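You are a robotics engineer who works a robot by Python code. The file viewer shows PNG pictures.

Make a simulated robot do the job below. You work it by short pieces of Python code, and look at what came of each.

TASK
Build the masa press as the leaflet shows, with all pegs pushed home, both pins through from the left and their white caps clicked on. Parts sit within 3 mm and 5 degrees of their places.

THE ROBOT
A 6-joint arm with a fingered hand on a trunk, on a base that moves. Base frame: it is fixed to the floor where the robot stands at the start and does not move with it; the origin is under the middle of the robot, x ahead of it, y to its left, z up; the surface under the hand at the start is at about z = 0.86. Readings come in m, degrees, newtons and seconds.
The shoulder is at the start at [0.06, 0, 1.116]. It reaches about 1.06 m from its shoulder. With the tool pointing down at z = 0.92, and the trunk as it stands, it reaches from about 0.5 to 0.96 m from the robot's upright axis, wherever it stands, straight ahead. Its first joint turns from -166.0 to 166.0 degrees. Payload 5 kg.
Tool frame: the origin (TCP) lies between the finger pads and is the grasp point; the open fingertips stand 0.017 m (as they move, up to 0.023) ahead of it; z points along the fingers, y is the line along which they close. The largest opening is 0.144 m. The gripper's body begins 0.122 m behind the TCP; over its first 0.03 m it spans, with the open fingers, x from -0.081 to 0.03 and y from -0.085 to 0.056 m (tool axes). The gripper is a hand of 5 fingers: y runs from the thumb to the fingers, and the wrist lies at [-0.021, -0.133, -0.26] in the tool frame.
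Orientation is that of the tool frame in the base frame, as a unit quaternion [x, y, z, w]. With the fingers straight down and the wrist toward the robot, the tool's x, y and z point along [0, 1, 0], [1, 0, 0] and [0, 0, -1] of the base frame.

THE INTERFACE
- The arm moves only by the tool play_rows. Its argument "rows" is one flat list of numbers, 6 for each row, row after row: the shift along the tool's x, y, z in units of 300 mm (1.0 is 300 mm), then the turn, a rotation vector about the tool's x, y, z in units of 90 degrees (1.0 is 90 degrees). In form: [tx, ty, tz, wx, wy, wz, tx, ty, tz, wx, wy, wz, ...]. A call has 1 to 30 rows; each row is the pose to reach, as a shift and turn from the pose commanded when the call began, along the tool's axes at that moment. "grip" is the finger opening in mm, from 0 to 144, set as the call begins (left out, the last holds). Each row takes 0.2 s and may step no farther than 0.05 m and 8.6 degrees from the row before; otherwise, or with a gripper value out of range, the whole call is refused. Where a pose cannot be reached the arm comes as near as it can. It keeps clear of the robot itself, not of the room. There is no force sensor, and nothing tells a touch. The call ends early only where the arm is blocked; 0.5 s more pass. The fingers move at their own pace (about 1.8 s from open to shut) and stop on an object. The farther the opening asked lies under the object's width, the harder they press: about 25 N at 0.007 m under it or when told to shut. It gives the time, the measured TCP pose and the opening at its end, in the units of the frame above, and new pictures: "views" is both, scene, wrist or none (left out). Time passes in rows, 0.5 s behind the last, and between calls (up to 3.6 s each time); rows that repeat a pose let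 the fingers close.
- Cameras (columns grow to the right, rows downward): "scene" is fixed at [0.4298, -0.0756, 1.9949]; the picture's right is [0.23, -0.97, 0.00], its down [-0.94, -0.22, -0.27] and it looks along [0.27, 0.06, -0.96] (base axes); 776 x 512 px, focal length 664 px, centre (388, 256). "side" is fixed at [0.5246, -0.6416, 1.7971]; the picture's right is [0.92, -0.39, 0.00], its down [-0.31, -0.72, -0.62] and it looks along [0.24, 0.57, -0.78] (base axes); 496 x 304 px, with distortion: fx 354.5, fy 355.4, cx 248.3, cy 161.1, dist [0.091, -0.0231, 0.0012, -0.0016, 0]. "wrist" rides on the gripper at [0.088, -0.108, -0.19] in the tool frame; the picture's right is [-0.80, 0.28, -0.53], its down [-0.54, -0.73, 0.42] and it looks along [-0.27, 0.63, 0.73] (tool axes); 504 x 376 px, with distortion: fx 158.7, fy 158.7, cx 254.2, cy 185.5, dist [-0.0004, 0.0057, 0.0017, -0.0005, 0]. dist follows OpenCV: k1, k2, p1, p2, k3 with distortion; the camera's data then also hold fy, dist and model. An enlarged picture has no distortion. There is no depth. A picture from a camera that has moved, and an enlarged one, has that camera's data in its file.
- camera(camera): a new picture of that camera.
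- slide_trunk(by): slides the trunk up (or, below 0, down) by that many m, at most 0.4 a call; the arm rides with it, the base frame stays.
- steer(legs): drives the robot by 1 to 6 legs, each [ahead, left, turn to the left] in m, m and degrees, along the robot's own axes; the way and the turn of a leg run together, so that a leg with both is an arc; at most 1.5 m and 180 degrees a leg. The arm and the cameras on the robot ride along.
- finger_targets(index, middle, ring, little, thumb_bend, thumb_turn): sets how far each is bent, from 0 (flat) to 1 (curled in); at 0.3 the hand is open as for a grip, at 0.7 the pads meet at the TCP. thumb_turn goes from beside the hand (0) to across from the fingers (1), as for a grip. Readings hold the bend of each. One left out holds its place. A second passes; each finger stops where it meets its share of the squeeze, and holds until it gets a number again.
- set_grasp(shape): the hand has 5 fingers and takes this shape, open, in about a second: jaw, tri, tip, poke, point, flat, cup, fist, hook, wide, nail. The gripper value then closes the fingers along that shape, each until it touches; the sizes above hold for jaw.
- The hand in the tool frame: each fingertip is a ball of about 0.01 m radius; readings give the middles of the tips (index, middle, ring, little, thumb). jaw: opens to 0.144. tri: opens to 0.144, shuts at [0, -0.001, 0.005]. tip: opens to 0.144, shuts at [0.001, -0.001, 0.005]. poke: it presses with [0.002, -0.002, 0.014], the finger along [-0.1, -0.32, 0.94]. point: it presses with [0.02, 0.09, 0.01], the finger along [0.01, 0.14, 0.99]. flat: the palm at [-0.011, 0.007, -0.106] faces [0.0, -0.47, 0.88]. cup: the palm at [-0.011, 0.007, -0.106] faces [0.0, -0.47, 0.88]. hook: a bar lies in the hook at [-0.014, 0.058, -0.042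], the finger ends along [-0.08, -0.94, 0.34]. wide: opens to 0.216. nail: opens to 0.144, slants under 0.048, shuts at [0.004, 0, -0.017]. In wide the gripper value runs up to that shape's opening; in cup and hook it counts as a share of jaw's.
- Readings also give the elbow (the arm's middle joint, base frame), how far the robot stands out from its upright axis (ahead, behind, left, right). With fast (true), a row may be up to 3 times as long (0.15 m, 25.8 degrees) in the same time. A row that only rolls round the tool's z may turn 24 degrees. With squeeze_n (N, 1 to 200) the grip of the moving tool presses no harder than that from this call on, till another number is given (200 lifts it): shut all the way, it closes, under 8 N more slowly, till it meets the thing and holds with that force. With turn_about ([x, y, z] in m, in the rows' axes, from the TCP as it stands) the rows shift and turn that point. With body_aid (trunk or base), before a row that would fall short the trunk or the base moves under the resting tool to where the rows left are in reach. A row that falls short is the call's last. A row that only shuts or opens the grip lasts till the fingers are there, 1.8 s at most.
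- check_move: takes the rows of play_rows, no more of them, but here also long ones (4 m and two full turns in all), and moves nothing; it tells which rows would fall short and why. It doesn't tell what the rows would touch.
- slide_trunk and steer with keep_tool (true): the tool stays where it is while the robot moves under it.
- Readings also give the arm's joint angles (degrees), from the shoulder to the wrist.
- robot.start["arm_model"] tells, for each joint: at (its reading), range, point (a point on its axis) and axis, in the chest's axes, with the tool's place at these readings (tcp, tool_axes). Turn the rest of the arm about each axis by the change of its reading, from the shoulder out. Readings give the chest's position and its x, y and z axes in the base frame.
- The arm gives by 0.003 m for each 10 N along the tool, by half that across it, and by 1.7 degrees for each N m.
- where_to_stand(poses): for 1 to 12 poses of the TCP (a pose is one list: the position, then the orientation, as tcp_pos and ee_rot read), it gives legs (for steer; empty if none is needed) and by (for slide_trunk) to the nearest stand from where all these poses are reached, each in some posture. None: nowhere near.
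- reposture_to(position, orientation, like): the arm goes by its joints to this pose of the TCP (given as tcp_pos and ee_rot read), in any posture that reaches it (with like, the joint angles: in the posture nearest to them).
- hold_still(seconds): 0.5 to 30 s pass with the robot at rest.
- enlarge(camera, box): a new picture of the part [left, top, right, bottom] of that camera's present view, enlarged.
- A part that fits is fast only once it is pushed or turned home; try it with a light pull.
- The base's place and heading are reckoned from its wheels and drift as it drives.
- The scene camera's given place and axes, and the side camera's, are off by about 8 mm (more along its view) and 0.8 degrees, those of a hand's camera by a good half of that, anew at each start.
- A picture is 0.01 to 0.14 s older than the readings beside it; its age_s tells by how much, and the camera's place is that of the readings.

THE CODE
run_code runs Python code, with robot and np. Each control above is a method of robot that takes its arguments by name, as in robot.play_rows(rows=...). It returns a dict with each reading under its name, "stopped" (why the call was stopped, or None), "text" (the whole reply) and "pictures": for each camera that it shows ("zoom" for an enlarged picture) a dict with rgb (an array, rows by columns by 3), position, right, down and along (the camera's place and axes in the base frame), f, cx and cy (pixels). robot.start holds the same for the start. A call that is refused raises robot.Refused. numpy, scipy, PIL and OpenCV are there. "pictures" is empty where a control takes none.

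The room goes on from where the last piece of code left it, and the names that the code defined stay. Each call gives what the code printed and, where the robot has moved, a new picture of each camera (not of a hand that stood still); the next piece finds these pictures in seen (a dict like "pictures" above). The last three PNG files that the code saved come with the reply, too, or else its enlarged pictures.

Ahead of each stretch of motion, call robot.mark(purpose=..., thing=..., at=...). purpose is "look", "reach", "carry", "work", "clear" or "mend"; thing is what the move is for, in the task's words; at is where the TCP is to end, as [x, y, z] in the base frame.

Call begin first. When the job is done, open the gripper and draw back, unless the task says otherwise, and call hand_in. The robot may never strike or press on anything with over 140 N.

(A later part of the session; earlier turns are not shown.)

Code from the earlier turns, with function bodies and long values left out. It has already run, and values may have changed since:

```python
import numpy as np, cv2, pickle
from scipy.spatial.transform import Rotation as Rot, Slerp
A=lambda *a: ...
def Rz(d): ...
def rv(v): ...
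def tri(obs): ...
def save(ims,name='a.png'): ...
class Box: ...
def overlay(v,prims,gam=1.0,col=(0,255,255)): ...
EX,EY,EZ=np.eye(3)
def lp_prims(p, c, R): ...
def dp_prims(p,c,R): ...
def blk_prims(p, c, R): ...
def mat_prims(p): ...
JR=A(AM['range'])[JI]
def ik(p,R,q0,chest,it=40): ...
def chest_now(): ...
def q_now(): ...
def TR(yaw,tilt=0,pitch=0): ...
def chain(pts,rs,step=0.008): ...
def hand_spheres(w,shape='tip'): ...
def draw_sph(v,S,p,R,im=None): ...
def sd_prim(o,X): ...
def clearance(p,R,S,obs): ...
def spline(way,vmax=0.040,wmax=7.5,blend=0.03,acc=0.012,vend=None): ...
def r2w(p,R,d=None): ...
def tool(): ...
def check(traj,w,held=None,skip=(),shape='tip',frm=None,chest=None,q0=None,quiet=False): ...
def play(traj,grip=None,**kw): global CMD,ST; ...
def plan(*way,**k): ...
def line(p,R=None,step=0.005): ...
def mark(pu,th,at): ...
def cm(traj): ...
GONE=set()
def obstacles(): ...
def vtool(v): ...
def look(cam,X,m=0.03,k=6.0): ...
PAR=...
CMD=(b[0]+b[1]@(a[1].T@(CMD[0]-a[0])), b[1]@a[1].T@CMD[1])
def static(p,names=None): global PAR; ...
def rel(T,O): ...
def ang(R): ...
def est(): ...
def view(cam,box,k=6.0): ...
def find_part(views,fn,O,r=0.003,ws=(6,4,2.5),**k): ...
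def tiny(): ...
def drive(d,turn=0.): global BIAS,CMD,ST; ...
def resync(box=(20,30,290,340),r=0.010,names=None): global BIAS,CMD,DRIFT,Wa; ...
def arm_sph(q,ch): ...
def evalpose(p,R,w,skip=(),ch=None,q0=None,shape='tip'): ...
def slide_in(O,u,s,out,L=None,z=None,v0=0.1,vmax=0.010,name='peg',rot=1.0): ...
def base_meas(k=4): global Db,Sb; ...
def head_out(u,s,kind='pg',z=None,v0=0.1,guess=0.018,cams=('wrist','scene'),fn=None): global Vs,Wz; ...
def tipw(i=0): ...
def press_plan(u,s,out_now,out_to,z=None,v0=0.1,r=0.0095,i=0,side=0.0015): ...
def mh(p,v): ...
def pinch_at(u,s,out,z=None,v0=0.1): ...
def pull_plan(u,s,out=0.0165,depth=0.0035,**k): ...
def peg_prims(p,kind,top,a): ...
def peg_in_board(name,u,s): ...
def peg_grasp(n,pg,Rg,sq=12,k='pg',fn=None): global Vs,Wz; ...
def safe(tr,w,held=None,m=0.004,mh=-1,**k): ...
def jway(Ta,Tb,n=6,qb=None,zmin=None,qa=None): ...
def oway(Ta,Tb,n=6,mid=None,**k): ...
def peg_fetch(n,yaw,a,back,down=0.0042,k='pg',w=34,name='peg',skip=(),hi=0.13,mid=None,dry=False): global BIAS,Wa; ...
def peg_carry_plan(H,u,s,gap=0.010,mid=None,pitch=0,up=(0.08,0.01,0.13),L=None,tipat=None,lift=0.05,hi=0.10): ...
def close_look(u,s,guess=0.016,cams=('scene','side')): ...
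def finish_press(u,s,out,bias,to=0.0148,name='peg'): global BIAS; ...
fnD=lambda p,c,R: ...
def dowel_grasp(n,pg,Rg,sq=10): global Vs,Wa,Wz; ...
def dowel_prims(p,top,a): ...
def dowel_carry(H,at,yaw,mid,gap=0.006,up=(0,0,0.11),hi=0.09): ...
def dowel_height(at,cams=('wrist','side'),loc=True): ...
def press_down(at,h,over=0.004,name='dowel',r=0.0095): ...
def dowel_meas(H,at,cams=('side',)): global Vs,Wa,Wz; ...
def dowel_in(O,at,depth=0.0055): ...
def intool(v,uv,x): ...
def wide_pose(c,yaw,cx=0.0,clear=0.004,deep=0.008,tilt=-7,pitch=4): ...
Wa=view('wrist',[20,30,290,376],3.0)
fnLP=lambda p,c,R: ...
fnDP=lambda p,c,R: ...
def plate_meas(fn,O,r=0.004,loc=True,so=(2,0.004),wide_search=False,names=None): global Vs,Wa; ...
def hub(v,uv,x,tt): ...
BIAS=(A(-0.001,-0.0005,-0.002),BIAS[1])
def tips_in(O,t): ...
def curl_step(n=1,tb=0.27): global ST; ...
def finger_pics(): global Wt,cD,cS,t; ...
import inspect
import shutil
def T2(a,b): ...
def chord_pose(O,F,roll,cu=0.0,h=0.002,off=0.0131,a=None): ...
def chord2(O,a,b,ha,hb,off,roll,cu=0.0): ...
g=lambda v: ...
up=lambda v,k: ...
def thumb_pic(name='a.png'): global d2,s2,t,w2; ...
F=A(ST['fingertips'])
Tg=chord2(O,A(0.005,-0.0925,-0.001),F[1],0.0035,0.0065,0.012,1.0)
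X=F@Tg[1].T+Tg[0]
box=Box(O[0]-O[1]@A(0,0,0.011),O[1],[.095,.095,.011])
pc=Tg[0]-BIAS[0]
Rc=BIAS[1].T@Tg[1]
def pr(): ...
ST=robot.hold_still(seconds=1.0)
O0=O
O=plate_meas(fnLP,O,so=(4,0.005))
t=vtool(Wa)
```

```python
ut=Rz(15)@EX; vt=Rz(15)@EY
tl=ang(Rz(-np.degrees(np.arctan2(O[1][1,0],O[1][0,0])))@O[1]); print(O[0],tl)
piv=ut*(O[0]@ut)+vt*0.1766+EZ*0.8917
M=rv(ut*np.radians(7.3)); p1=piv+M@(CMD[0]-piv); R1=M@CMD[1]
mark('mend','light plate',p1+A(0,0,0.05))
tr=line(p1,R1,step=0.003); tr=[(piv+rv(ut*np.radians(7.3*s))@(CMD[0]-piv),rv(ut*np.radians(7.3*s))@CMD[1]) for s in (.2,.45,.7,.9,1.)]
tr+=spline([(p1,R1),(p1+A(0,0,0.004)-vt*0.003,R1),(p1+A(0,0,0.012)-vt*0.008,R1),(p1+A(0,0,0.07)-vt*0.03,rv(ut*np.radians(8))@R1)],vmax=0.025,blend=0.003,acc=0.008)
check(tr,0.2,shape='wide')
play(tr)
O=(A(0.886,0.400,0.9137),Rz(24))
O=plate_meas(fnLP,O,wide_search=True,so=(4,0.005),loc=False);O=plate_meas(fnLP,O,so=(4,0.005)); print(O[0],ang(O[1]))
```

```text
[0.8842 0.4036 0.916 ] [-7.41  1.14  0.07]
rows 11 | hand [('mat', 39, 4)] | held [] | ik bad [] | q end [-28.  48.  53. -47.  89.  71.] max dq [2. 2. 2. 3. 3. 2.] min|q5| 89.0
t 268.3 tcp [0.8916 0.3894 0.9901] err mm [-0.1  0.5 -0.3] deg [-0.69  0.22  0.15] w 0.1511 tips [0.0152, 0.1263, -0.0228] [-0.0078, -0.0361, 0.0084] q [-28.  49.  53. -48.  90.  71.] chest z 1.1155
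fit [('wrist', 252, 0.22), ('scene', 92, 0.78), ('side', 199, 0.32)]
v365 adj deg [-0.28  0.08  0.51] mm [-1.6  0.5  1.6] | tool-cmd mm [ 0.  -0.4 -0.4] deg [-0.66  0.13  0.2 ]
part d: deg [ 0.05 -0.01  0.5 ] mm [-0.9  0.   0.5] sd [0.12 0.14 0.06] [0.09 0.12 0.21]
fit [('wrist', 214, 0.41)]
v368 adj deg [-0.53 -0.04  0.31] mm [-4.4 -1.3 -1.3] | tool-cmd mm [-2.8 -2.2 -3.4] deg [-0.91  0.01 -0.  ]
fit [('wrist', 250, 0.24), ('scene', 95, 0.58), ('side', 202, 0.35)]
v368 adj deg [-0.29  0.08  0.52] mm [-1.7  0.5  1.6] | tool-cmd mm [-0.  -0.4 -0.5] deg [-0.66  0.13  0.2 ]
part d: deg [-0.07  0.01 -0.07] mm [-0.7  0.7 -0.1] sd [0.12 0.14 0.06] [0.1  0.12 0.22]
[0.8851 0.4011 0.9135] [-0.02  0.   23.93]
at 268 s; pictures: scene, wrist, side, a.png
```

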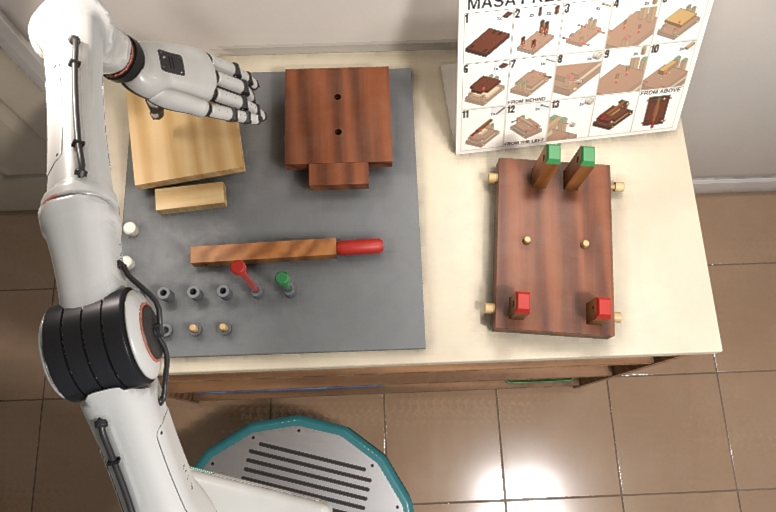

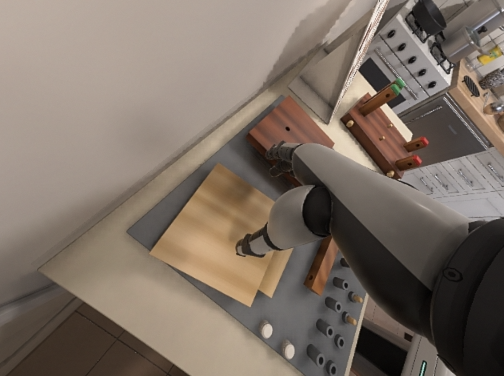

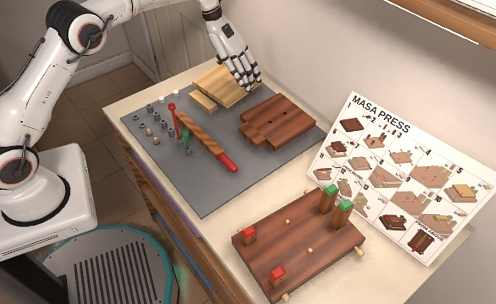

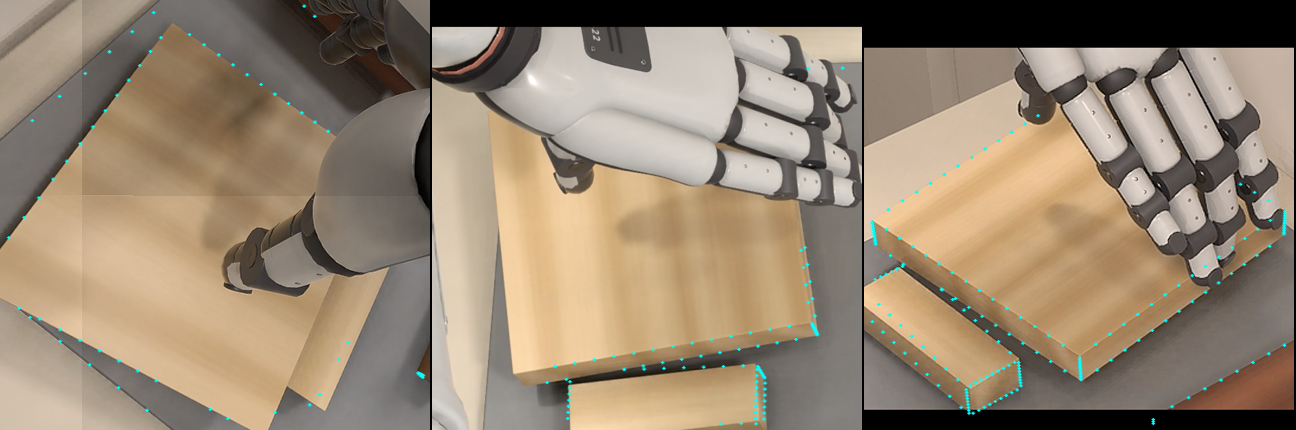

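```python
PAR['lp_x'],PAR['lp_y'],PAR['lp_yaw']=O[0][0],O[0][1],23.93
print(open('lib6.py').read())
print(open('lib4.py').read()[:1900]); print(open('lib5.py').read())
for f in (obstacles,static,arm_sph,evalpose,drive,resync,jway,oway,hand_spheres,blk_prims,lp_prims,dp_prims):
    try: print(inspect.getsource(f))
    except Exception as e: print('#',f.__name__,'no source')
```

```text
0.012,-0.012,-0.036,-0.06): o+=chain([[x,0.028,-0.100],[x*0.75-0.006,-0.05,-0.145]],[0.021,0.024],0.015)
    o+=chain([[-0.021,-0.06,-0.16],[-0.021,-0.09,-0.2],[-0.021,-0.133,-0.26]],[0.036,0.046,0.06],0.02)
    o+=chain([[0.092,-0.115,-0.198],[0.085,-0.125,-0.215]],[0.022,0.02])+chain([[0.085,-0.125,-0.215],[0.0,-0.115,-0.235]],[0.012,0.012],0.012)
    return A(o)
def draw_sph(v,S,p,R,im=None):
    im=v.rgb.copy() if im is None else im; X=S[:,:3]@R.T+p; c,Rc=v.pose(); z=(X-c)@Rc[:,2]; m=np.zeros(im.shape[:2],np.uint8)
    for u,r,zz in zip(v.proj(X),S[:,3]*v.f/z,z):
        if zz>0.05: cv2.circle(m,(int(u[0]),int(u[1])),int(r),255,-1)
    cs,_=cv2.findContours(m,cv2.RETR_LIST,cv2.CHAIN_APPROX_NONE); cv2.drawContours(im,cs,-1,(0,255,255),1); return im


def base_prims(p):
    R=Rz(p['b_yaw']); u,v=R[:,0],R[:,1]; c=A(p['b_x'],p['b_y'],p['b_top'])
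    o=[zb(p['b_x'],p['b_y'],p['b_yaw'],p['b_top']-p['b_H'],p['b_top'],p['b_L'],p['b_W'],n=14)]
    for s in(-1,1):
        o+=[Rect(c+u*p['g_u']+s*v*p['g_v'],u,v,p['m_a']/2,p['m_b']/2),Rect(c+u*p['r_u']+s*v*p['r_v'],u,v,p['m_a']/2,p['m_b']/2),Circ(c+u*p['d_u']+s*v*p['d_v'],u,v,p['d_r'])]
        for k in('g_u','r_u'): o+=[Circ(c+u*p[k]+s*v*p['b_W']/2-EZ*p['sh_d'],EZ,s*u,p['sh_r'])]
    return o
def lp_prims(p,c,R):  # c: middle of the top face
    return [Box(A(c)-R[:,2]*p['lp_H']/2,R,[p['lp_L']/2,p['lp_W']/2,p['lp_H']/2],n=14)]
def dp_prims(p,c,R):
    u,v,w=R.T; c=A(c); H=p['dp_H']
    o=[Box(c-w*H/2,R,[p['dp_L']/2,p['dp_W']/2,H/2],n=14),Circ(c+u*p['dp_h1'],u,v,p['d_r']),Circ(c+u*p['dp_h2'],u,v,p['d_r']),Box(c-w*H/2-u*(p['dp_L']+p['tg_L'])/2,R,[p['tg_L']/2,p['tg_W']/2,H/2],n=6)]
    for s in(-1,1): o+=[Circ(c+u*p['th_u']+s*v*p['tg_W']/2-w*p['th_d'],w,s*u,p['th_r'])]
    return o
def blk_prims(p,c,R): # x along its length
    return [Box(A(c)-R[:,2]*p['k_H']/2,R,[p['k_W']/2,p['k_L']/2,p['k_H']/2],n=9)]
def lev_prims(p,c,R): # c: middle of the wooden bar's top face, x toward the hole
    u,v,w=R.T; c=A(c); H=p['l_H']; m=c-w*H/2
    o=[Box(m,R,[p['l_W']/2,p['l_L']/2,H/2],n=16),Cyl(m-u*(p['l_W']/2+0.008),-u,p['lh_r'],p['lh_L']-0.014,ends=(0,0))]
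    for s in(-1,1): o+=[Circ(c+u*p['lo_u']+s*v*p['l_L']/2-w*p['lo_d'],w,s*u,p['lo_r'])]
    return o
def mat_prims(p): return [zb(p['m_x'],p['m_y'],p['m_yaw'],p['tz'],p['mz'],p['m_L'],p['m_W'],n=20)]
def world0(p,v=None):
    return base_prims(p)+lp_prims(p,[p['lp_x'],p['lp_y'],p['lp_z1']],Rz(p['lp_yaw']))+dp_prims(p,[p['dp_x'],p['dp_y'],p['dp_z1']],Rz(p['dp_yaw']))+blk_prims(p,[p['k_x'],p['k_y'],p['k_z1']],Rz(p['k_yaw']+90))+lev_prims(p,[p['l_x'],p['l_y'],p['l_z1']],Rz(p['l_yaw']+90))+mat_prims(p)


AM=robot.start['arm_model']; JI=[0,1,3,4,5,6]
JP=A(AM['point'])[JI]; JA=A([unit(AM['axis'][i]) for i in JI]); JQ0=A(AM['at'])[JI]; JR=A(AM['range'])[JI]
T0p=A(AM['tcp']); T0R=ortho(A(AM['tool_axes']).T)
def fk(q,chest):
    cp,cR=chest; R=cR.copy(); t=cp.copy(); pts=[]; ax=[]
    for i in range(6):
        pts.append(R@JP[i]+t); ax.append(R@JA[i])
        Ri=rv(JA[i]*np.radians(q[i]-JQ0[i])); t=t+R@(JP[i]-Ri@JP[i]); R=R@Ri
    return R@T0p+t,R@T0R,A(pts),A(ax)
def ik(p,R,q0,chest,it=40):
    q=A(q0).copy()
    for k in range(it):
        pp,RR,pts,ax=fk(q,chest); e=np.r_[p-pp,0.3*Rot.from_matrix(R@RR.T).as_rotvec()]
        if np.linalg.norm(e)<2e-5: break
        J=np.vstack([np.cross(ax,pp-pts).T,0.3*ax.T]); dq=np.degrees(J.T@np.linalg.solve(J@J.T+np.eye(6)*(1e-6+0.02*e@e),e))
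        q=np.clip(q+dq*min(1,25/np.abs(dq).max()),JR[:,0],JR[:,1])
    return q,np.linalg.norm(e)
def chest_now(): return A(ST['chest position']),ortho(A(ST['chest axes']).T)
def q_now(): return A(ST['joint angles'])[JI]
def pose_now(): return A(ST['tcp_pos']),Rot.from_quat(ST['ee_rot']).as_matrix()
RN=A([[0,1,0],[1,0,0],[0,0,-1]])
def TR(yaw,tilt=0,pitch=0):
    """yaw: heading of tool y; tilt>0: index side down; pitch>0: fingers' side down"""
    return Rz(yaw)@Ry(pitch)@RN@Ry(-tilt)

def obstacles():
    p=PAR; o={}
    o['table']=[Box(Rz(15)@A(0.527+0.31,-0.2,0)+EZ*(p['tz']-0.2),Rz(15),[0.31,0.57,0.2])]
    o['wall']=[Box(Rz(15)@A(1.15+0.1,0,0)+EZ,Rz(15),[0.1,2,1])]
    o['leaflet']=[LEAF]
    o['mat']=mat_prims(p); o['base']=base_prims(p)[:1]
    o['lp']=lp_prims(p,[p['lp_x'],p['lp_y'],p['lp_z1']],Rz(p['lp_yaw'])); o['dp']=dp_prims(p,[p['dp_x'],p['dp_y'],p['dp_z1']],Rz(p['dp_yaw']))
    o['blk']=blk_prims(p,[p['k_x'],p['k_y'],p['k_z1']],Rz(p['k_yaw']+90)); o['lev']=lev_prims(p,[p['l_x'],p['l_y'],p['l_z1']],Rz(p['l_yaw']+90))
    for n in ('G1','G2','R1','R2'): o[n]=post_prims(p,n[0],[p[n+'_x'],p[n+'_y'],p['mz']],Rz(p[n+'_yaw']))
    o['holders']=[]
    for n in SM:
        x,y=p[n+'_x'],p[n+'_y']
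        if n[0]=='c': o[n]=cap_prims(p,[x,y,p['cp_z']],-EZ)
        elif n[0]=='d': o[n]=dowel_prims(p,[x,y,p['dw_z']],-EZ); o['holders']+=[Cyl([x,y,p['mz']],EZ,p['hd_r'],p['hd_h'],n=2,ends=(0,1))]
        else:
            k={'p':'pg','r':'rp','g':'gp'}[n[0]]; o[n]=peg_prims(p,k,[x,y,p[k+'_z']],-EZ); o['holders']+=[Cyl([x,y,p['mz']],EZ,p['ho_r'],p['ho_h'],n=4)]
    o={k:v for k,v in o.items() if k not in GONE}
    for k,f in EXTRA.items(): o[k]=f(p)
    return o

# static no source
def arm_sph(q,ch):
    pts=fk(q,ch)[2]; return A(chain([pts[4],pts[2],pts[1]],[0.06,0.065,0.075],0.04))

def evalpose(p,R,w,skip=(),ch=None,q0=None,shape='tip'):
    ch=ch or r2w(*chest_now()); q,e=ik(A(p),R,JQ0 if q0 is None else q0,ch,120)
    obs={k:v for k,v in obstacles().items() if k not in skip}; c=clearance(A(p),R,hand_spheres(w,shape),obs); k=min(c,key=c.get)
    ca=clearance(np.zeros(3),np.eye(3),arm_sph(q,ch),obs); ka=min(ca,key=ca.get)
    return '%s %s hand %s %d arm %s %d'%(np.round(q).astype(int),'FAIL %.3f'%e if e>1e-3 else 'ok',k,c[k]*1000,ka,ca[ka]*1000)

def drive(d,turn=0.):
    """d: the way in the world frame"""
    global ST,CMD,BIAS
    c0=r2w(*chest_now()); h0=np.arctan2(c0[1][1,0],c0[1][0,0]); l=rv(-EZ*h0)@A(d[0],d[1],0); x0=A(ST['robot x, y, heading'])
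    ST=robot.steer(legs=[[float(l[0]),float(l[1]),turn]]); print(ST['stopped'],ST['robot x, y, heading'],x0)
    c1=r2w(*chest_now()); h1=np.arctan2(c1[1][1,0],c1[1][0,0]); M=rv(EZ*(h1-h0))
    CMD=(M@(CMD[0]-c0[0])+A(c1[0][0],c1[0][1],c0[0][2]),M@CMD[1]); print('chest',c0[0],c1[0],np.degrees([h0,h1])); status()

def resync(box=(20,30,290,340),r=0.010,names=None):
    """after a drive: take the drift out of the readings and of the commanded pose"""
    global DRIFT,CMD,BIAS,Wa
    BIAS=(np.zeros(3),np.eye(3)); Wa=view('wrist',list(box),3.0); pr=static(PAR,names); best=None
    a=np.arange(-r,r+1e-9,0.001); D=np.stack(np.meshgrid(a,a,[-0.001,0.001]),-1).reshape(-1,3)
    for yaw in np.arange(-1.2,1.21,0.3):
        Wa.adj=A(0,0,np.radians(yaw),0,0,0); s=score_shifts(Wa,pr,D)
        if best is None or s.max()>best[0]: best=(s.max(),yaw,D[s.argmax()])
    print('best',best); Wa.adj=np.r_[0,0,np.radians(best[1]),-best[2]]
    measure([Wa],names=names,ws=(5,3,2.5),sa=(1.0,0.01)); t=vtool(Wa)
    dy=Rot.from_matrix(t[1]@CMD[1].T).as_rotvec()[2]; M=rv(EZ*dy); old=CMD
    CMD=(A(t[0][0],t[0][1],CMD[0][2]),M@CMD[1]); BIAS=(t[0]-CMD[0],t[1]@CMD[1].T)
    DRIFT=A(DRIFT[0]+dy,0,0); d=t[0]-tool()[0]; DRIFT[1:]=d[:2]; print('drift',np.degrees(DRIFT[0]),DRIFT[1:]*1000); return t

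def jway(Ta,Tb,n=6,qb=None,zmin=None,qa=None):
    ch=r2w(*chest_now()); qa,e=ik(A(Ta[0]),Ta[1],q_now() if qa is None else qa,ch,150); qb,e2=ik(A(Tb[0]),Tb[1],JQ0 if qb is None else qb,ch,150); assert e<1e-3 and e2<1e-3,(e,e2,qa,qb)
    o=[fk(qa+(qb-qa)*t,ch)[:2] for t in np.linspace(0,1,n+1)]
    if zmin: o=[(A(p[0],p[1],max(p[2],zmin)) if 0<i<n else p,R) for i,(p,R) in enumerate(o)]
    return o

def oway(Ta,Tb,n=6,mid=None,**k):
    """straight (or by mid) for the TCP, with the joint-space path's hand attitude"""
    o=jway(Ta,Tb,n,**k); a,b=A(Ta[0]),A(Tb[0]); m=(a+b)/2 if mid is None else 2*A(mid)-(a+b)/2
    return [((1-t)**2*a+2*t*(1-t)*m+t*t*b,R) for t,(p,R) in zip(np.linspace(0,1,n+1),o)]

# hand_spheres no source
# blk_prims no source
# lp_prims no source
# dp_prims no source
at 268 s; pictures: none, as the robot has not moved
```

```python
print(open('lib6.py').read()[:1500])
print(JR)
def fnB(p,c,R): return blk_prims(p,c,R)
Ob=(A(PAR['k_x'],PAR['k_y'],PAR['k_z1']),Rz(PAR['k_yaw']+90))
GONE.discard('lp'); GONE.add('blk')
vs=[look('scene',[Ob[0]],0.09,k=5),look('side',[Ob[0]],0.09,k=6),view('wrist',[230,200,330,320],5)]
Ob=find_part(vs,fnB,Ob,r=0.004,ws=(10,6,4,2.5),so=(3,0.005)); print(Ob[0],ang(Ob[1]))
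save([overlay(v.around(Ob[0],0.09,430),static(PAR)+fnB(PAR,*Ob),0.8) for v in vs],'a.png')
```

```text
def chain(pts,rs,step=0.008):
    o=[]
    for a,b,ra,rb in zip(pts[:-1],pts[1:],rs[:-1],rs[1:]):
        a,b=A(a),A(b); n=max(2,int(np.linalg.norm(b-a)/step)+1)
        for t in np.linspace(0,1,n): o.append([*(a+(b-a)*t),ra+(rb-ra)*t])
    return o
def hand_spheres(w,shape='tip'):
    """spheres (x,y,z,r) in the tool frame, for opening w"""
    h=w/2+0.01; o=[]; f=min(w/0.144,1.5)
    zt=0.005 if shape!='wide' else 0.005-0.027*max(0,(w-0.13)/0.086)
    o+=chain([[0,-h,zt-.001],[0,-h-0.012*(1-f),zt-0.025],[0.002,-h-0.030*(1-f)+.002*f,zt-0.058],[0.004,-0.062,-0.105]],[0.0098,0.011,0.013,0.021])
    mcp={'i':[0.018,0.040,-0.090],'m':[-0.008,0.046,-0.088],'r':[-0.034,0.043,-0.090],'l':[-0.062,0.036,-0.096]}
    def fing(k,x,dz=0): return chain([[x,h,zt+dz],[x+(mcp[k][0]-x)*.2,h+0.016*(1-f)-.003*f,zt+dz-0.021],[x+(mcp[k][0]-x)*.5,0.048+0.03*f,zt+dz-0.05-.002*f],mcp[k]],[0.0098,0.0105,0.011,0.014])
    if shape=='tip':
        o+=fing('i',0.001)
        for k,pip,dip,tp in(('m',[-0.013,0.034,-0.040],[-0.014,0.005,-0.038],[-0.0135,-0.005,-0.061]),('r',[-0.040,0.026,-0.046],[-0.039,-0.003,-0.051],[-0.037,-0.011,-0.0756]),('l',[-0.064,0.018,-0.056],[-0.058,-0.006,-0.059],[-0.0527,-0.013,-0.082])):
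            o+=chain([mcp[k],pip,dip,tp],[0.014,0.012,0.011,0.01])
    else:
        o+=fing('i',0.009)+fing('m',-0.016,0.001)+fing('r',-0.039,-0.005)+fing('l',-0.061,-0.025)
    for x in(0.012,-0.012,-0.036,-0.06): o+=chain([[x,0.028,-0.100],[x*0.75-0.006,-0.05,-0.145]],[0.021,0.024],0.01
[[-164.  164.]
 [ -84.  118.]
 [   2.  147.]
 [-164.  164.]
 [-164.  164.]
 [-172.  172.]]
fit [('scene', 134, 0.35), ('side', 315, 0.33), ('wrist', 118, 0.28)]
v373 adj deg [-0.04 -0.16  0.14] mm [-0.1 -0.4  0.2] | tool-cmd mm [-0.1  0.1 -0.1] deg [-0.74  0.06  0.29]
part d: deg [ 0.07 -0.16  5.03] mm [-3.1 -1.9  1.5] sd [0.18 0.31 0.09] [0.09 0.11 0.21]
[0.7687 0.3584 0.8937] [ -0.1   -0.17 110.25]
at 268 s; pictures: a.png
```

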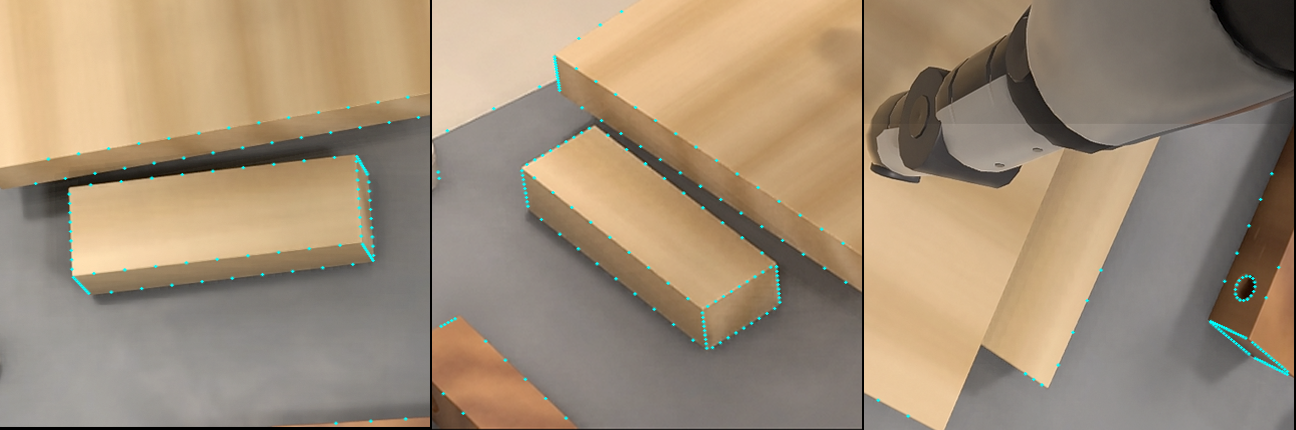

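```python
PAR['k_x'],PAR['k_y'],PAR['k_yaw']=Ob[0][0],Ob[0][1],20.25; GONE.discard('blk')
def p1pose(O,beta,ins,zb,w,cx=-0.004,ball=None):
    """fingers' ball `ins` inside the right face, its centre at height zb"""
    yaw=np.degrees(np.arctan2(O[1][1,0],O[1][0,0])); R=TR(yaw-90,0,90-beta); b=A(cx,w/2+0.01,0.005) if ball is None else ball
    X=O[0]+Rz(yaw)@A(0,-0.095+ins,0); X[2]=zb
    return X-R@b,R
obs=obstacles()
for w in (0.045,0.06):
  for beta in (35,42,50,58):
    o=[]
    for ins,zb in ((-0.014,0.905),(-0.012,0.883),(0.0,0.883),(0.02,0.895)):
        T_=p1pose(O,beta,ins,zb,w); c=clearance(*T_,hand_spheres(w,'jaw'),obs); o.append('dp%d lp%d mat%d'%(c['dp']*1e3,c['lp']*1e3,c['mat']*1e3))
    q,e=ik(*T_,q_now(),r2w(*chest_now()),100)
    print(w,beta,o,np.round(q),round(e,4))
```

```text
0.045 35 ['dp-3 lp3 mat24', 'dp-18 lp5 mat2', 'dp-9 lp-2 mat2', 'dp11 lp-15 mat14'] [ -9.  68.  31. -15. 103.  41.] 0.0
0.045 42 ['dp2 lp3 mat24', 'dp-13 lp5 mat2', 'dp-3 lp-2 mat2', 'dp17 lp-16 mat14'] [-12.  64.  37. -19.  98.  46.] 0.0
0.045 50 ['dp9 lp3 mat24', 'dp-3 lp2 mat2', 'dp3 lp-3 mat2', 'dp26 lp-17 mat14'] [-15.  61.  41. -25.  94.  53.] 0.0
0.045 58 ['dp18 lp3 mat24', 'dp6 lp-5 mat2', 'dp14 lp-5 mat2', 'dp37 lp-19 mat14'] [-19.  59.  44. -32.  91.  59.] 0.0
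0.06 35 ['dp1 lp3 mat24', 'dp-16 lp5 mat2', 'dp-6 lp-2 mat2', 'dp15 lp-15 mat14'] [-10.  67.  32. -15. 104.  41.] 0.0
0.06 42 ['dp6 lp3 mat24', 'dp-10 lp5 mat2', 'dp0 lp-2 mat2', 'dp21 lp-16 mat14'] [-12.  64.  37. -19.  98.  47.] 0.0
0.06 50 ['dp14 lp3 mat24', 'dp0 lp5 mat2', 'dp7 lp-3 mat2', 'dp31 lp-18 mat14'] [-16.  61.  41. -25.  94.  53.] 0.0
0.06 58 ['dp22 lp3 mat24', 'dp10 lp2 mat2', 'dp18 lp-4 mat2', 'dp41 lp-19 mat14'] [-19.  59.  44. -32.  92.  59.] 0.0
at 268 s; pictures: none, as the robot has not moved
```

```python
T1=p1pose(O,56,-0.015,0.915,0.06)
mark('reach','light plate',T1[0])
ST=robot.set_grasp(shape='tri'); print(A(ST['fingertips']),ST['width'])
T0=(T1[0]+A(0,0,0.045),T1[1])
tr=plan((CMD[0]*0.5+T0[0]*0.5+A(0,0,0.025),rv(0.55*Rot.from_matrix(T1[1]@CMD[1].T).as_rotvec())@CMD[1]),T0,T1,vmax=0.03,blend=0.02,wmax=5)
check(tr[:4],0.144,shape='jaw'); check(tr[:6],0.11,shape='jaw'); r=check(tr,0.06,shape='jaw'); print(len(tr))
```

```text
[[ 0.0124  0.0856  0.0027]
 [-0.0118  0.0827  0.0046]
 [-0.0364 -0.0105 -0.0705]
 [-0.0522 -0.0121 -0.0795]
 [-0.0005 -0.0809  0.0033]] 0.1373
Traceback (most recent call last):
  File "code137", line 6, in <module>
    check(tr[:4],0.144,shape='jaw'); check(tr[:6],0.11,shape='jaw'); r=check(tr,0.06,shape='jaw'); print(len(tr))
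    ~~~~~^^^^^^^^^^^^^^^^^^^^^^^^^^
  File "code20", line 84, in obstacles
    o['mat']=mat_prims(p); o['base']=base_prims(p)[:1]
             ~~~~~~~~~^^^
TypeError: 'float' object is not callable
at 269 s; pictures: scene, wrist, side
```

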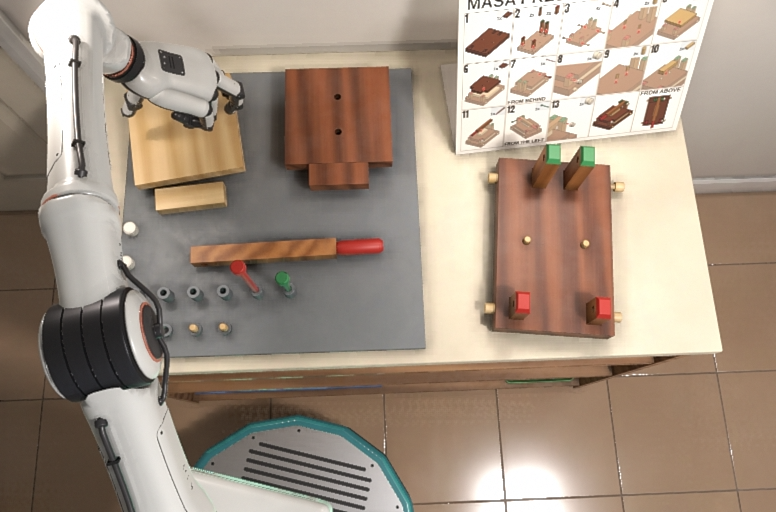

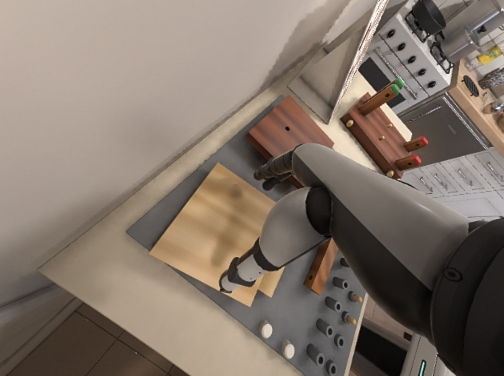

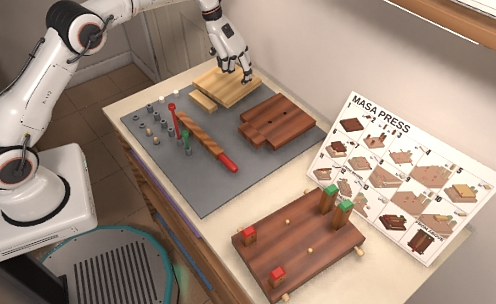

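```python
def zb(x,y,yaw,z0,z1,a,b,**k): return Box(A(x,y,(z0+z1)/2),Rz(yaw),[a/2,b/2,(z1-z0)/2],**k)
print(mat_prims(PAR)[0].c,mat_prims(PAR)[0].h, obs['mat'][0].c,obs['mat'][0].h)
_hs0=hand_spheres
def hand_spheres(w,shape='tip'):
    if shape!='tri': return _hs0(w,shape)
    h=w/2+0.01; o=[]; f=min(w/0.144,1.5); zt=0.005
    o+=chain([[0,-h,zt-.001],[0,-h-0.012*(1-f),zt-0.025],[0.002,-h-0.030*(1-f)+.002*f,zt-0.058],[0.004,-0.062,-0.105]],[0.0105,0.012,0.013,0.021])
    mcp={'i':[0.018,0.040,-0.090],'m':[-0.008,0.046,-0.088],'r':[-0.034,0.043,-0.090],'l':[-0.062,0.036,-0.096]}
    for k,x in(('i',0.012),('m',-0.012)):
        o+=chain([[x,h,zt],[x+(mcp[k][0]-x)*.2,h+0.016*(1-f)-.003*f,zt-0.021],[x+(mcp[k][0]-x)*.5,0.048+0.03*f,zt-0.05-.002*f],mcp[k]],[0.0098,0.0105,0.011,0.014])
    for k,pip,dip,tp in(('r',[-0.040,0.026,-0.046],[-0.039,-0.003,-0.051],[-0.037,-0.011,-0.072]),('l',[-0.064,0.018,-0.056],[-0.058,-0.006,-0.059],[-0.0527,-0.013,-0.082])):
        o+=chain([mcp[k],pip,dip,tp],[0.014,0.012,0.011,0.01])
    for x in(0.012,-0.012,-0.036,-0.06): o+=chain([[x,0.028,-0.100],[x*0.75-0.006,-0.05,-0.145]],[0.021,0.024],0.015)
    o+=chain([[-0.021,-0.06,-0.16],[-0.021,-0.09,-0.2],[-0.021,-0.133,-0.26]],[0.036,0.046,0.06],0.02)
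    o+=chain([[0.092,-0.115,-0.198],[0.085,-0.125,-0.215]],[0.022,0.02])+chain([[0.085,-0.125,-0.215],[0.0,-0.115,-0.235]],[0.012,0.012],0.012)
    return A(o)
T1=p1pose(O,56,-0.015,0.915,0.06,cx=0.0); T0=(T1[0]+A(0,0,0.045),T1[1])
tr=plan((CMD[0]*0.5+T0[0]*0.5+A(0,0,0.025),rv(0.55*Rot.from_matrix(T1[1]@CMD[1].T).as_rotvec())@CMD[1]),T0,T1,vmax=0.03,blend=0.02,wmax=5)
check(tr[:4],0.144,shape='tri'); check(tr[:6],0.11,shape='tri'); r=safe(tr,0.06,shape='tri'); print(len(tr)); cm(tr)
```

```text
[0.7925 0.2188 0.8651] [0.2678 0.2649 0.0051] [0.7925 0.2188 0.8651] [0.2678 0.2649 0.0051]
rows 4 | hand [('lp', 38, 0)] | held [] | ik bad [] | q end [-17.  56.  39. -36. 101.  52.] max dq [3. 4. 5. 3. 4. 6.] min|q5| 90.0
rows 6 | hand [('dp', 25, 5), ('lp', 26, 5), ('mat', 31, 5)] | held [] | ik bad [] | q end [-16.  59.  40. -32.  97.  53.] max dq [3. 4. 5. 3. 4. 6.] min|q5| 90.0
rows 7 | hand [('lp', 5, 6), ('dp', 28, 6), ('mat', 35, 6)] | held [] | ik bad [] | q end [-16.  59.  41. -32.  95.  53.] max dq [3. 4. 5. 3. 4. 6.] min|q5| 90.0
7
every row is in reach
fingertips at the last pose, as now bent (base frame): [[0.955, 0.273, 0.892], [0.933, 0.263, 0.891], [0.9, 0.282, 1.012], [0.886, 0.271, 1.021], [0.889, 0.392, 0.984]]
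at 271 s; pictures: scene, wrist, side
```

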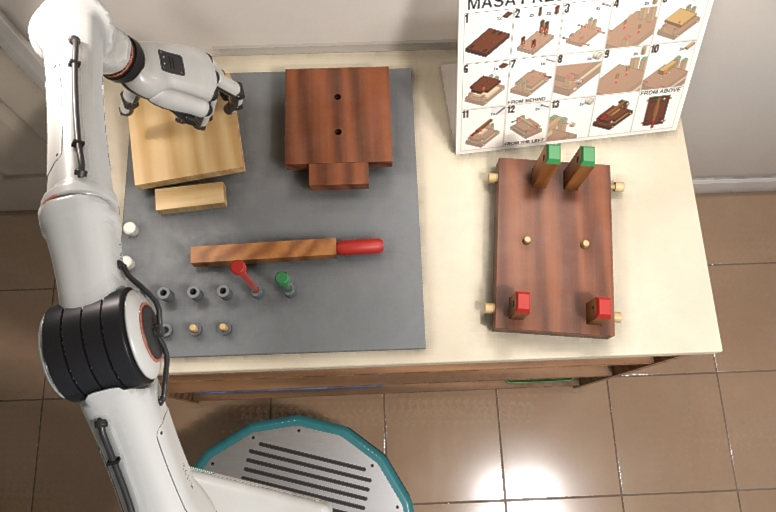

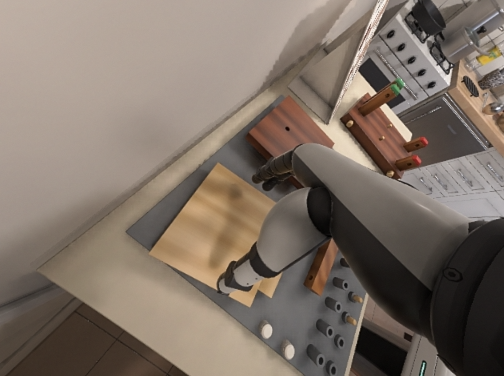

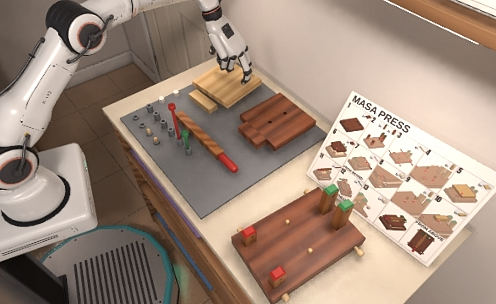

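```python
tr=plan((CMD[0]*0.5+T0[0]*0.5+A(0,0,0.025),rv(0.55*Rot.from_matrix(T1[1]@CMD[1].T).as_rotvec())@CMD[1]),T0,T1,vmax=0.022,blend=0.02,wmax=4,acc=0.008)
safe(tr,0.06,shape='tri'); play(tr,grip=60); print(A(ST['fingertips']))
O=plate_meas(fnLP,O); t=vtool(Wa); tips_in(O,t); print(O[0],ang(O[1]))
shutil.copy('a.png','b.png')
Xt=t[0]+t[1]@A(0,0.02,-0.03)
S2=look('scene',[Xt],0.08); D2=look('side',[Xt],0.08); W2=view('wrist',[190,110,330,270],5)
s2=S2.around(Xt,0.08,600); d2=D2.around(Xt,0.08,600); w2=W2.around(Xt,0.07,600)
save([(255*(draw_sph(v,hand_spheres(ST['width'],'tri'),*t)/255.)**0.7).astype(np.uint8) for v in (s2,d2,w2)],'a.png')
```

```text
rows 9 | hand [('lp', 5, 8), ('dp', 28, 8), ('mat', 35, 8)] | held [] | ik bad [] | q end [-16.  59.  41. -32.  95.  53.] max dq [3. 3. 4. 3. 4. 5.] min|q5| 90.0
t 275.7 tcp [0.9198 0.3273 0.9398] err mm [ 2.4 -1.1 -1.7] deg [-0.69  0.39 -0.01] w 0.0599 tips [0.0129, 0.04, 0.0057] [-0.0001, -0.041, 0.0035] q [-16.  59.  40. -33.  96.  53.] chest z 1.1165
[[ 0.0129  0.04    0.0057]
 [-0.0125  0.0403  0.0049]
 [-0.0355 -0.0102 -0.0782]
 [-0.0518 -0.012  -0.0882]
 [-0.0001 -0.041   0.0035]]
fit [('wrist', 230, 0.21)]
v374 adj deg [ 0.23 -0.19  0.02] mm [-1.8 -0.4  1.1] | tool-cmd mm [ 0.6 -1.5 -0.6] deg [-0.47  0.2   0.01]
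fit [('wrist', 297, 0.25), ('scene', 104, 0.21), ('side', 273, 0.13)]
v374 adj deg [ 0.23 -0.19  0.01] mm [-1.8 -0.4  1.1] | tool-cmd mm [ 0.6 -1.5 -0.6] deg [-0.46  0.2   0.01]
part d: deg [ 0.01 -0.   -0.  ] mm [-0.   0.   0.1] sd [0.09 0.13 0.05] [0.08 0.11 0.19]
tips in part [[12.7, -111.4, 0.3], [-12.7, -112.1, 1.0], [-35.1, -116.2, 98.3], [-51.3, -120.2, 107.7], [-0.0, -45.2, 47.1]]
[0.8851 0.4012 0.9136] [-0.02 -0.   23.93]
at 276 s; pictures: scene, wrist, side, b.png, a.png
```

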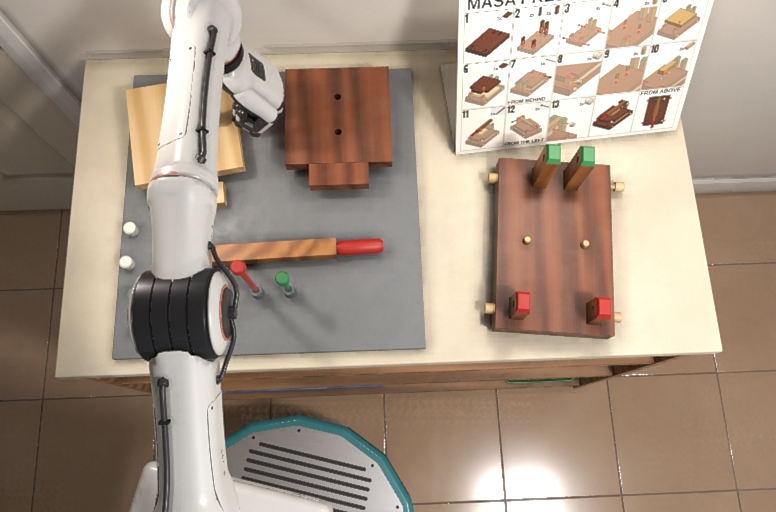

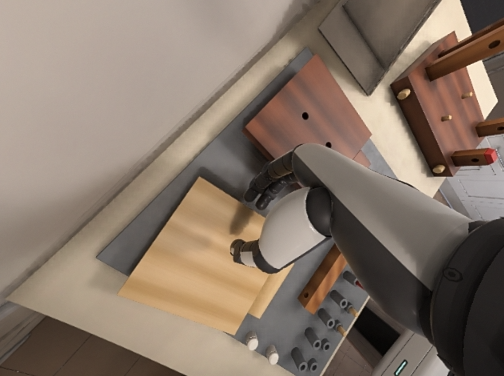

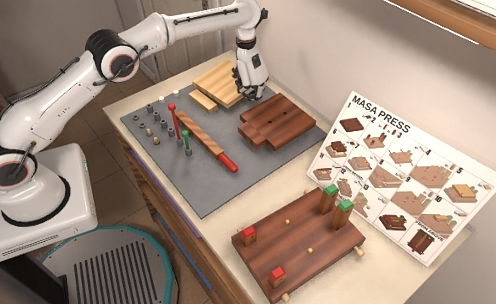

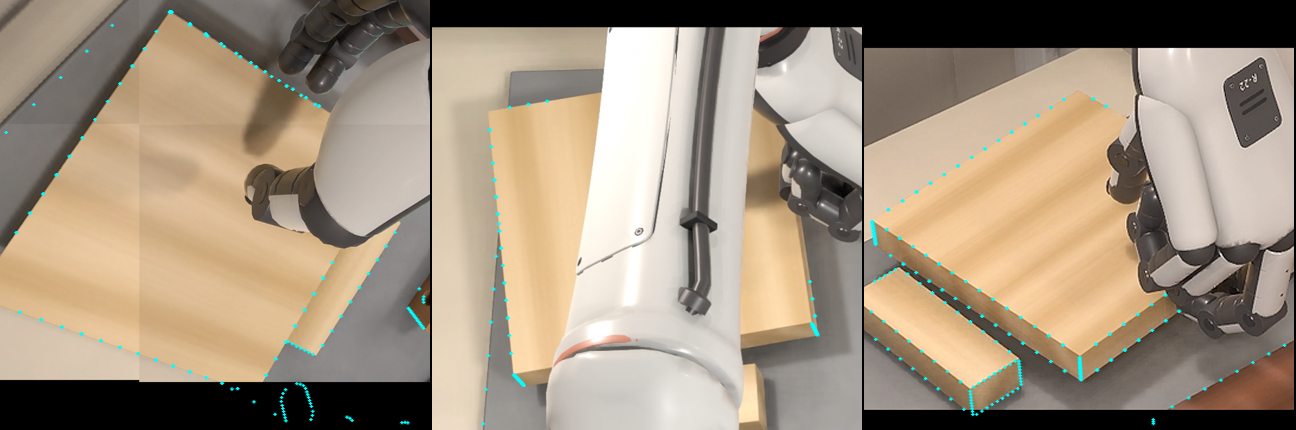

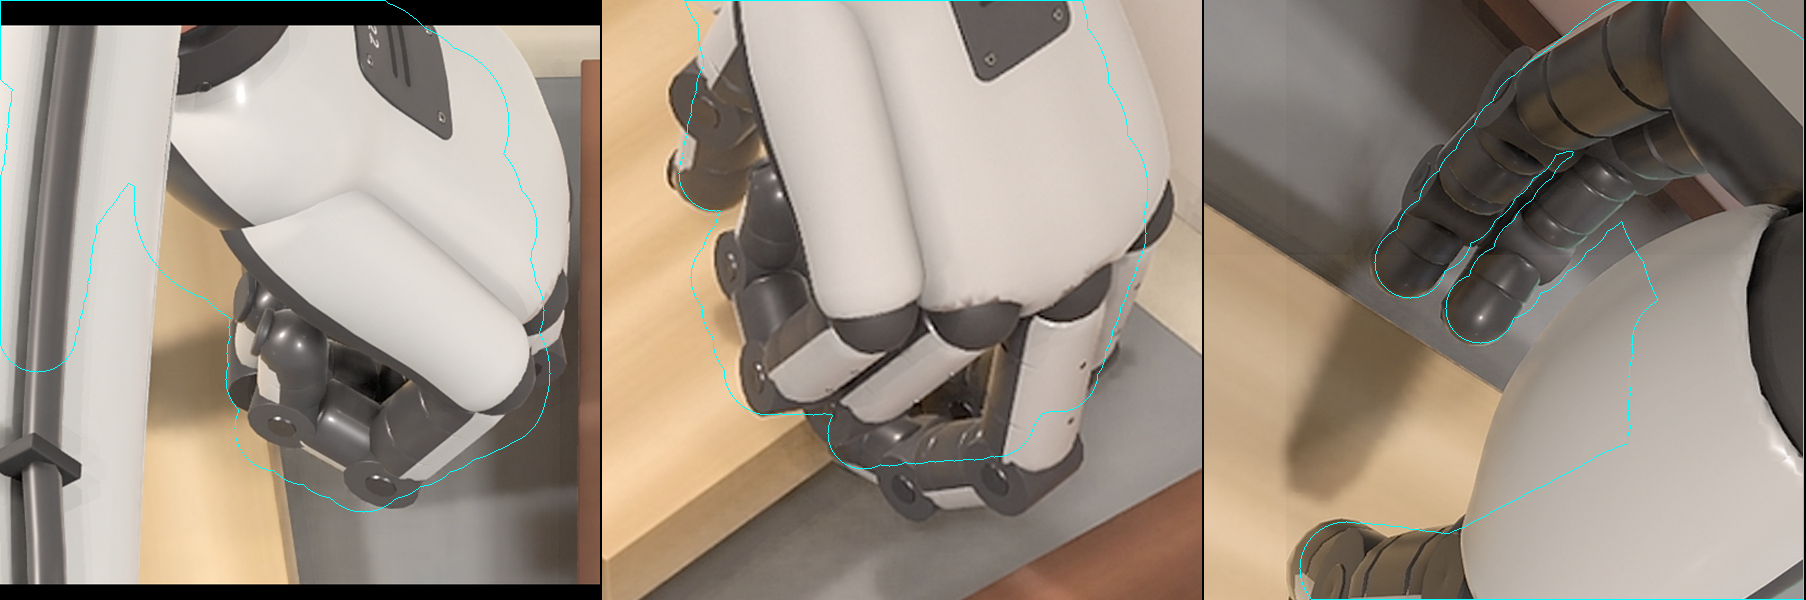

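```python
for nm,uv in (('mDIP',(303,488)),('mPIP',(393,474))):
    for x in (-0.021,-0.023,-0.025): print(nm,np.round(hub(d2,uv,x,t)*1000,1))
print('mMCP',np.round(hub(d2,(1068-602,296),-0.010,t)*1000,1),'iMCP',np.round(hub(d2,(1140-602,215),0.017,t)*1000,1),'iPIP back',np.round(hub(d2,(1108-602,360),0.014,t)*1000,1))
r=tri([(s2,(381,484)),(d2,(757-602,374))]); print('lPIP',np.round((r[0]-t[0])@t[1]*1000,1),r[1])
r=tri([(s2,(282,425)),(d2,(730-602,264))]); print('lDIP',np.round((r[0]-t[0])@t[1]*1000,1),r[1])
print('iDIP',np.round(hub(w2,(1424-1204,172),0.024,t)*1000,1),'iPIP',np.round(hub(w2,(1515-1204,66),0.026,t)*1000,1))
print('tIP',np.round(hub(d2,(703-602,108),-0.014,t)*1000,1))
tiny()
```

```text
mDIP [-21.   59.4  -8.4]
mDIP [-23.   59.6 -11.4]
mDIP [-25.   59.8 -14.4]
mPIP [-21.   72.6 -46.1]
mPIP [-23.   72.8 -49. ]
mPIP [-25.   73.  -51.9]
mMCP [ -10.    50.5 -103.2] iMCP [  17.    45.1 -111.5] iPIP back [ 14.   67.2 -68.1]
lPIP [-73.3  18.  -64.1] [0.09, 0.09]
lDIP [-61.4  -8.3 -66.7] [0.05, 0.05]
iDIP [ 24.   54.8 -11.4] iPIP [ 26.   65.6 -49.8]
tIP [-14.  -50.9 -30.2]
at 276 s; pictures: none, as the robot has not moved
```

```python
def hand_spheres(w,shape='tip'):
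    if shape!='tri': return _hs0(w,shape)
    h=w/2+0.01; o=[]; f=min(w/0.144,1.5); zt=0.005; d=h-0.040
    o+=chain([[0,-h,zt-.001],[0,-0.051-0.75*d,-0.030],[0.002,-0.060-0.45*d,-0.062],[0.004,-0.062,-0.105]],[0.0105,0.013,0.014,0.021])
    mcp={'i':[0.017,0.045,-0.105],'m':[-0.009,0.050,-0.100],'r':[-0.034,0.043,-0.103],'l':[-0.062,0.034,-0.108]}
    o+=chain([[0.0127,h,zt],[0.013,0.055+0.8*d,-0.0114],[0.015,0.065+0.45*d,-0.051],mcp['i']],[0.0098,0.011,0.0115,0.014])
    o+=chain([[-0.0125,h,zt],[-0.012,0.0595+0.8*d,-0.011],[-0.011,0.073+0.45*d,-0.049],mcp['m']],[0.0098,0.011,0.0115,0.014])
    for k,pip,dip,tp in(('r',[-0.040,0.026,-0.054],[-0.039,-0.004,-0.056],[-0.036,-0.011,-0.078]),('l',[-0.063,0.018,-0.064],[-0.053,-0.008,-0.067],[-0.052,-0.012,-0.088])):
        o+=chain([mcp[k],pip,dip,tp],[0.014,0.012,0.011,0.01])
    for x in(0.012,-0.012,-0.036,-0.06): o+=chain([[x,0.034,-0.108],[x*0.75-0.006,-0.04,-0.155]],[0.022,0.028],0.015)
    o+=chain([[-0.021,-0.06,-0.16],[-0.021,-0.09,-0.2],[-0.021,-0.133,-0.26]],[0.036,0.046,0.06],0.02)
    o+=chain([[0.092,-0.115,-0.198],[0.085,-0.125,-0.215]],[0.022,0.02])+chain([[0.085,-0.125,-0.215],[0.0,-0.115,-0.235]],[0.012,0.012],0.012)
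    return A(o)
def unbias(T): return T[0]-BIAS[0],BIAS[1].T@T[1]
def arcball(al,i,P0v=0.0925,z0=None):
    a=np.radians(al); z0=PAR['mz'] if z0 is None else z0
    return 0.095+P0v-(0.19-i)*np.cos(a)-0.0095*np.sin(a), z0+(0.19-i)*np.sin(a)-0.0095*np.cos(a)
wp=[(56,-0.0145,0.892),(56,-0.012,0.8835),(55.5,-0.002,0.883),(55,0.009,0.8835),(52,0.019,0.890),(47,)+arcball(13,0.023),(38,)+arcball(18,0.025),(31,)+arcball(22,0.027)]
Ts=[p1pose(O,b_,i_,z_,0.06,cx=0.0) for b_,i_,z_ in wp]; print(np.round(wp,4))
trw=spline([est()]+Ts,vmax=0.008,wmax=2.5,blend=0.003,acc=0.004)
check(trw,0.06,shape='tri',skip=('lp',),frm=est())
tr=[unbias(T) for T in trw]; print(len(tr))
S_=hand_spheres(0.06,'tri'); ob=obstacles()
print([(round(clearance(*T,S_,ob)['dp']*1e3),round(clearance(*T,S_,ob)['mat']*1e3)) for T in trw])
cm(tr); tiny()
```

```text
[[56.     -0.0145  0.892 ]
 [56.     -0.012   0.8835]
 [55.5    -0.002   0.883 ]
 [55.      0.009   0.8835]
 [52.      0.019   0.89  ]
 [47.      0.0226  0.8985]
 [38.      0.0276  0.9121]
 [31.      0.0328  0.9224]]
rows 18 | hand [('mat', 3, 5), ('dp', 4, 3), ('table', 13, 5)] | held [] | ik bad [] | q end [ -9.  66.  33. -13. 107.  39.] max dq [1. 1. 2. 2. 2. 2.] min|q5| 90.0
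18
[(13, 31), (8, 23), (4, 16), (4, 8), (9, 3), (16, 3), (23, 4), (29, 7), (32, 11), (33, 14), (33, 17), (34, 19), (34, 22), (35, 25), (35, 27), (36, 30), (36, 32), (37, 33)]
every row is in reach
fingertips at the last pose, as now bent (base frame): [[0.92, 0.351, 0.921], [0.899, 0.34, 0.922], [0.896, 0.289, 1.007], [0.884, 0.275, 1.014], [0.893, 0.382, 0.992]]
at 276 s; pictures: scene, wrist, side
```

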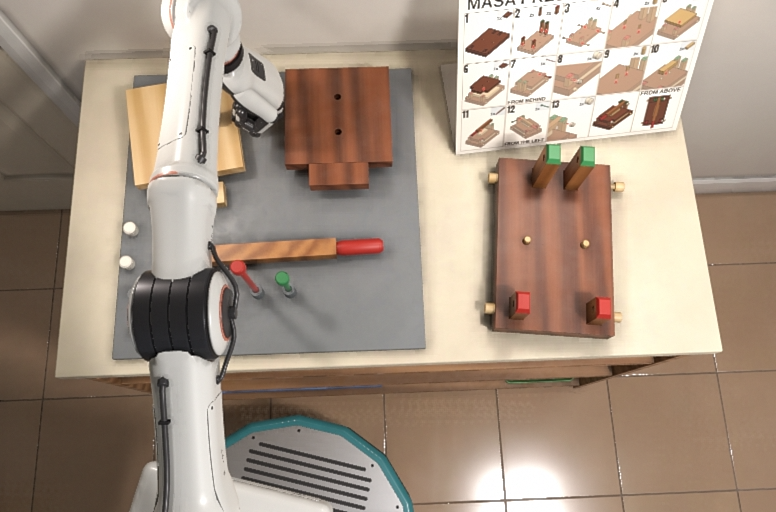

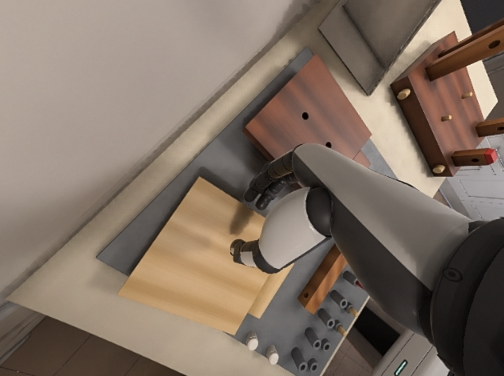

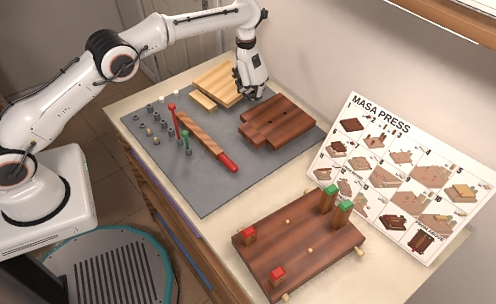

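```python
Tb=p1pose(O,56,-0.0125,0.8835,0.06,cx=0.0)
mark('reach','light plate',Ts[-1][0])
play(plan(unbias(Tb),vmax=0.011,acc=0.006))
O=plate_meas(fnLP,O); t=vtool(Wa); tips_in(O,t); print(O[0],ang(O[1])); print([np.round(t[0]+t[1]@A(x),4) for x in ST['fingertips'][:2]])
```

```text
t 276.9 tcp [0.9162 0.3326 0.9094] err mm [ 0.4  0.4 -1.2] deg [-0.5   0.25 -0.03] w 0.0599 tips [0.0129, 0.04, 0.0057] [-0.0001, -0.041, 0.0035] q [-16.  59.  44. -30.  90.  56.] chest z 1.1166
fit [('wrist', 190, 0.23)]
v380 adj deg [-0.02  0.01  0.04] mm [-1.   1.1 -0.6] | tool-cmd mm [-0.4 -0.3 -1.2] deg [-0.49  0.21  0.05]
fit [('wrist', 249, 0.19), ('scene', 103, 0.25), ('side', 263, 0.13)]
v380 adj deg [-0.03  0.01  0.04] mm [-1.   1.1 -0.6] | tool-cmd mm [-0.4 -0.3 -1.2] deg [-0.49  0.21  0.05]
part d: deg [0.02 0.01 0.09] mm [ 0.1 -0.1  0.1] sd [0.1  0.14 0.05] [0.08 0.09 0.17]
tips in part [[12.3, -105.6, -31.3], [-13.1, -106.3, -30.8], [-36.1, -110.8, 66.3], [-52.4, -114.9, 75.6], [-0.7, -39.6, 15.7]]
[0.8851 0.4011 0.9137] [ 0.01  0.01 24.02]
[array([0.9393, 0.3096, 0.8823]), array([0.9164, 0.2987, 0.8828])]
at 277 s; pictures: scene, wrist, side, a.png
```

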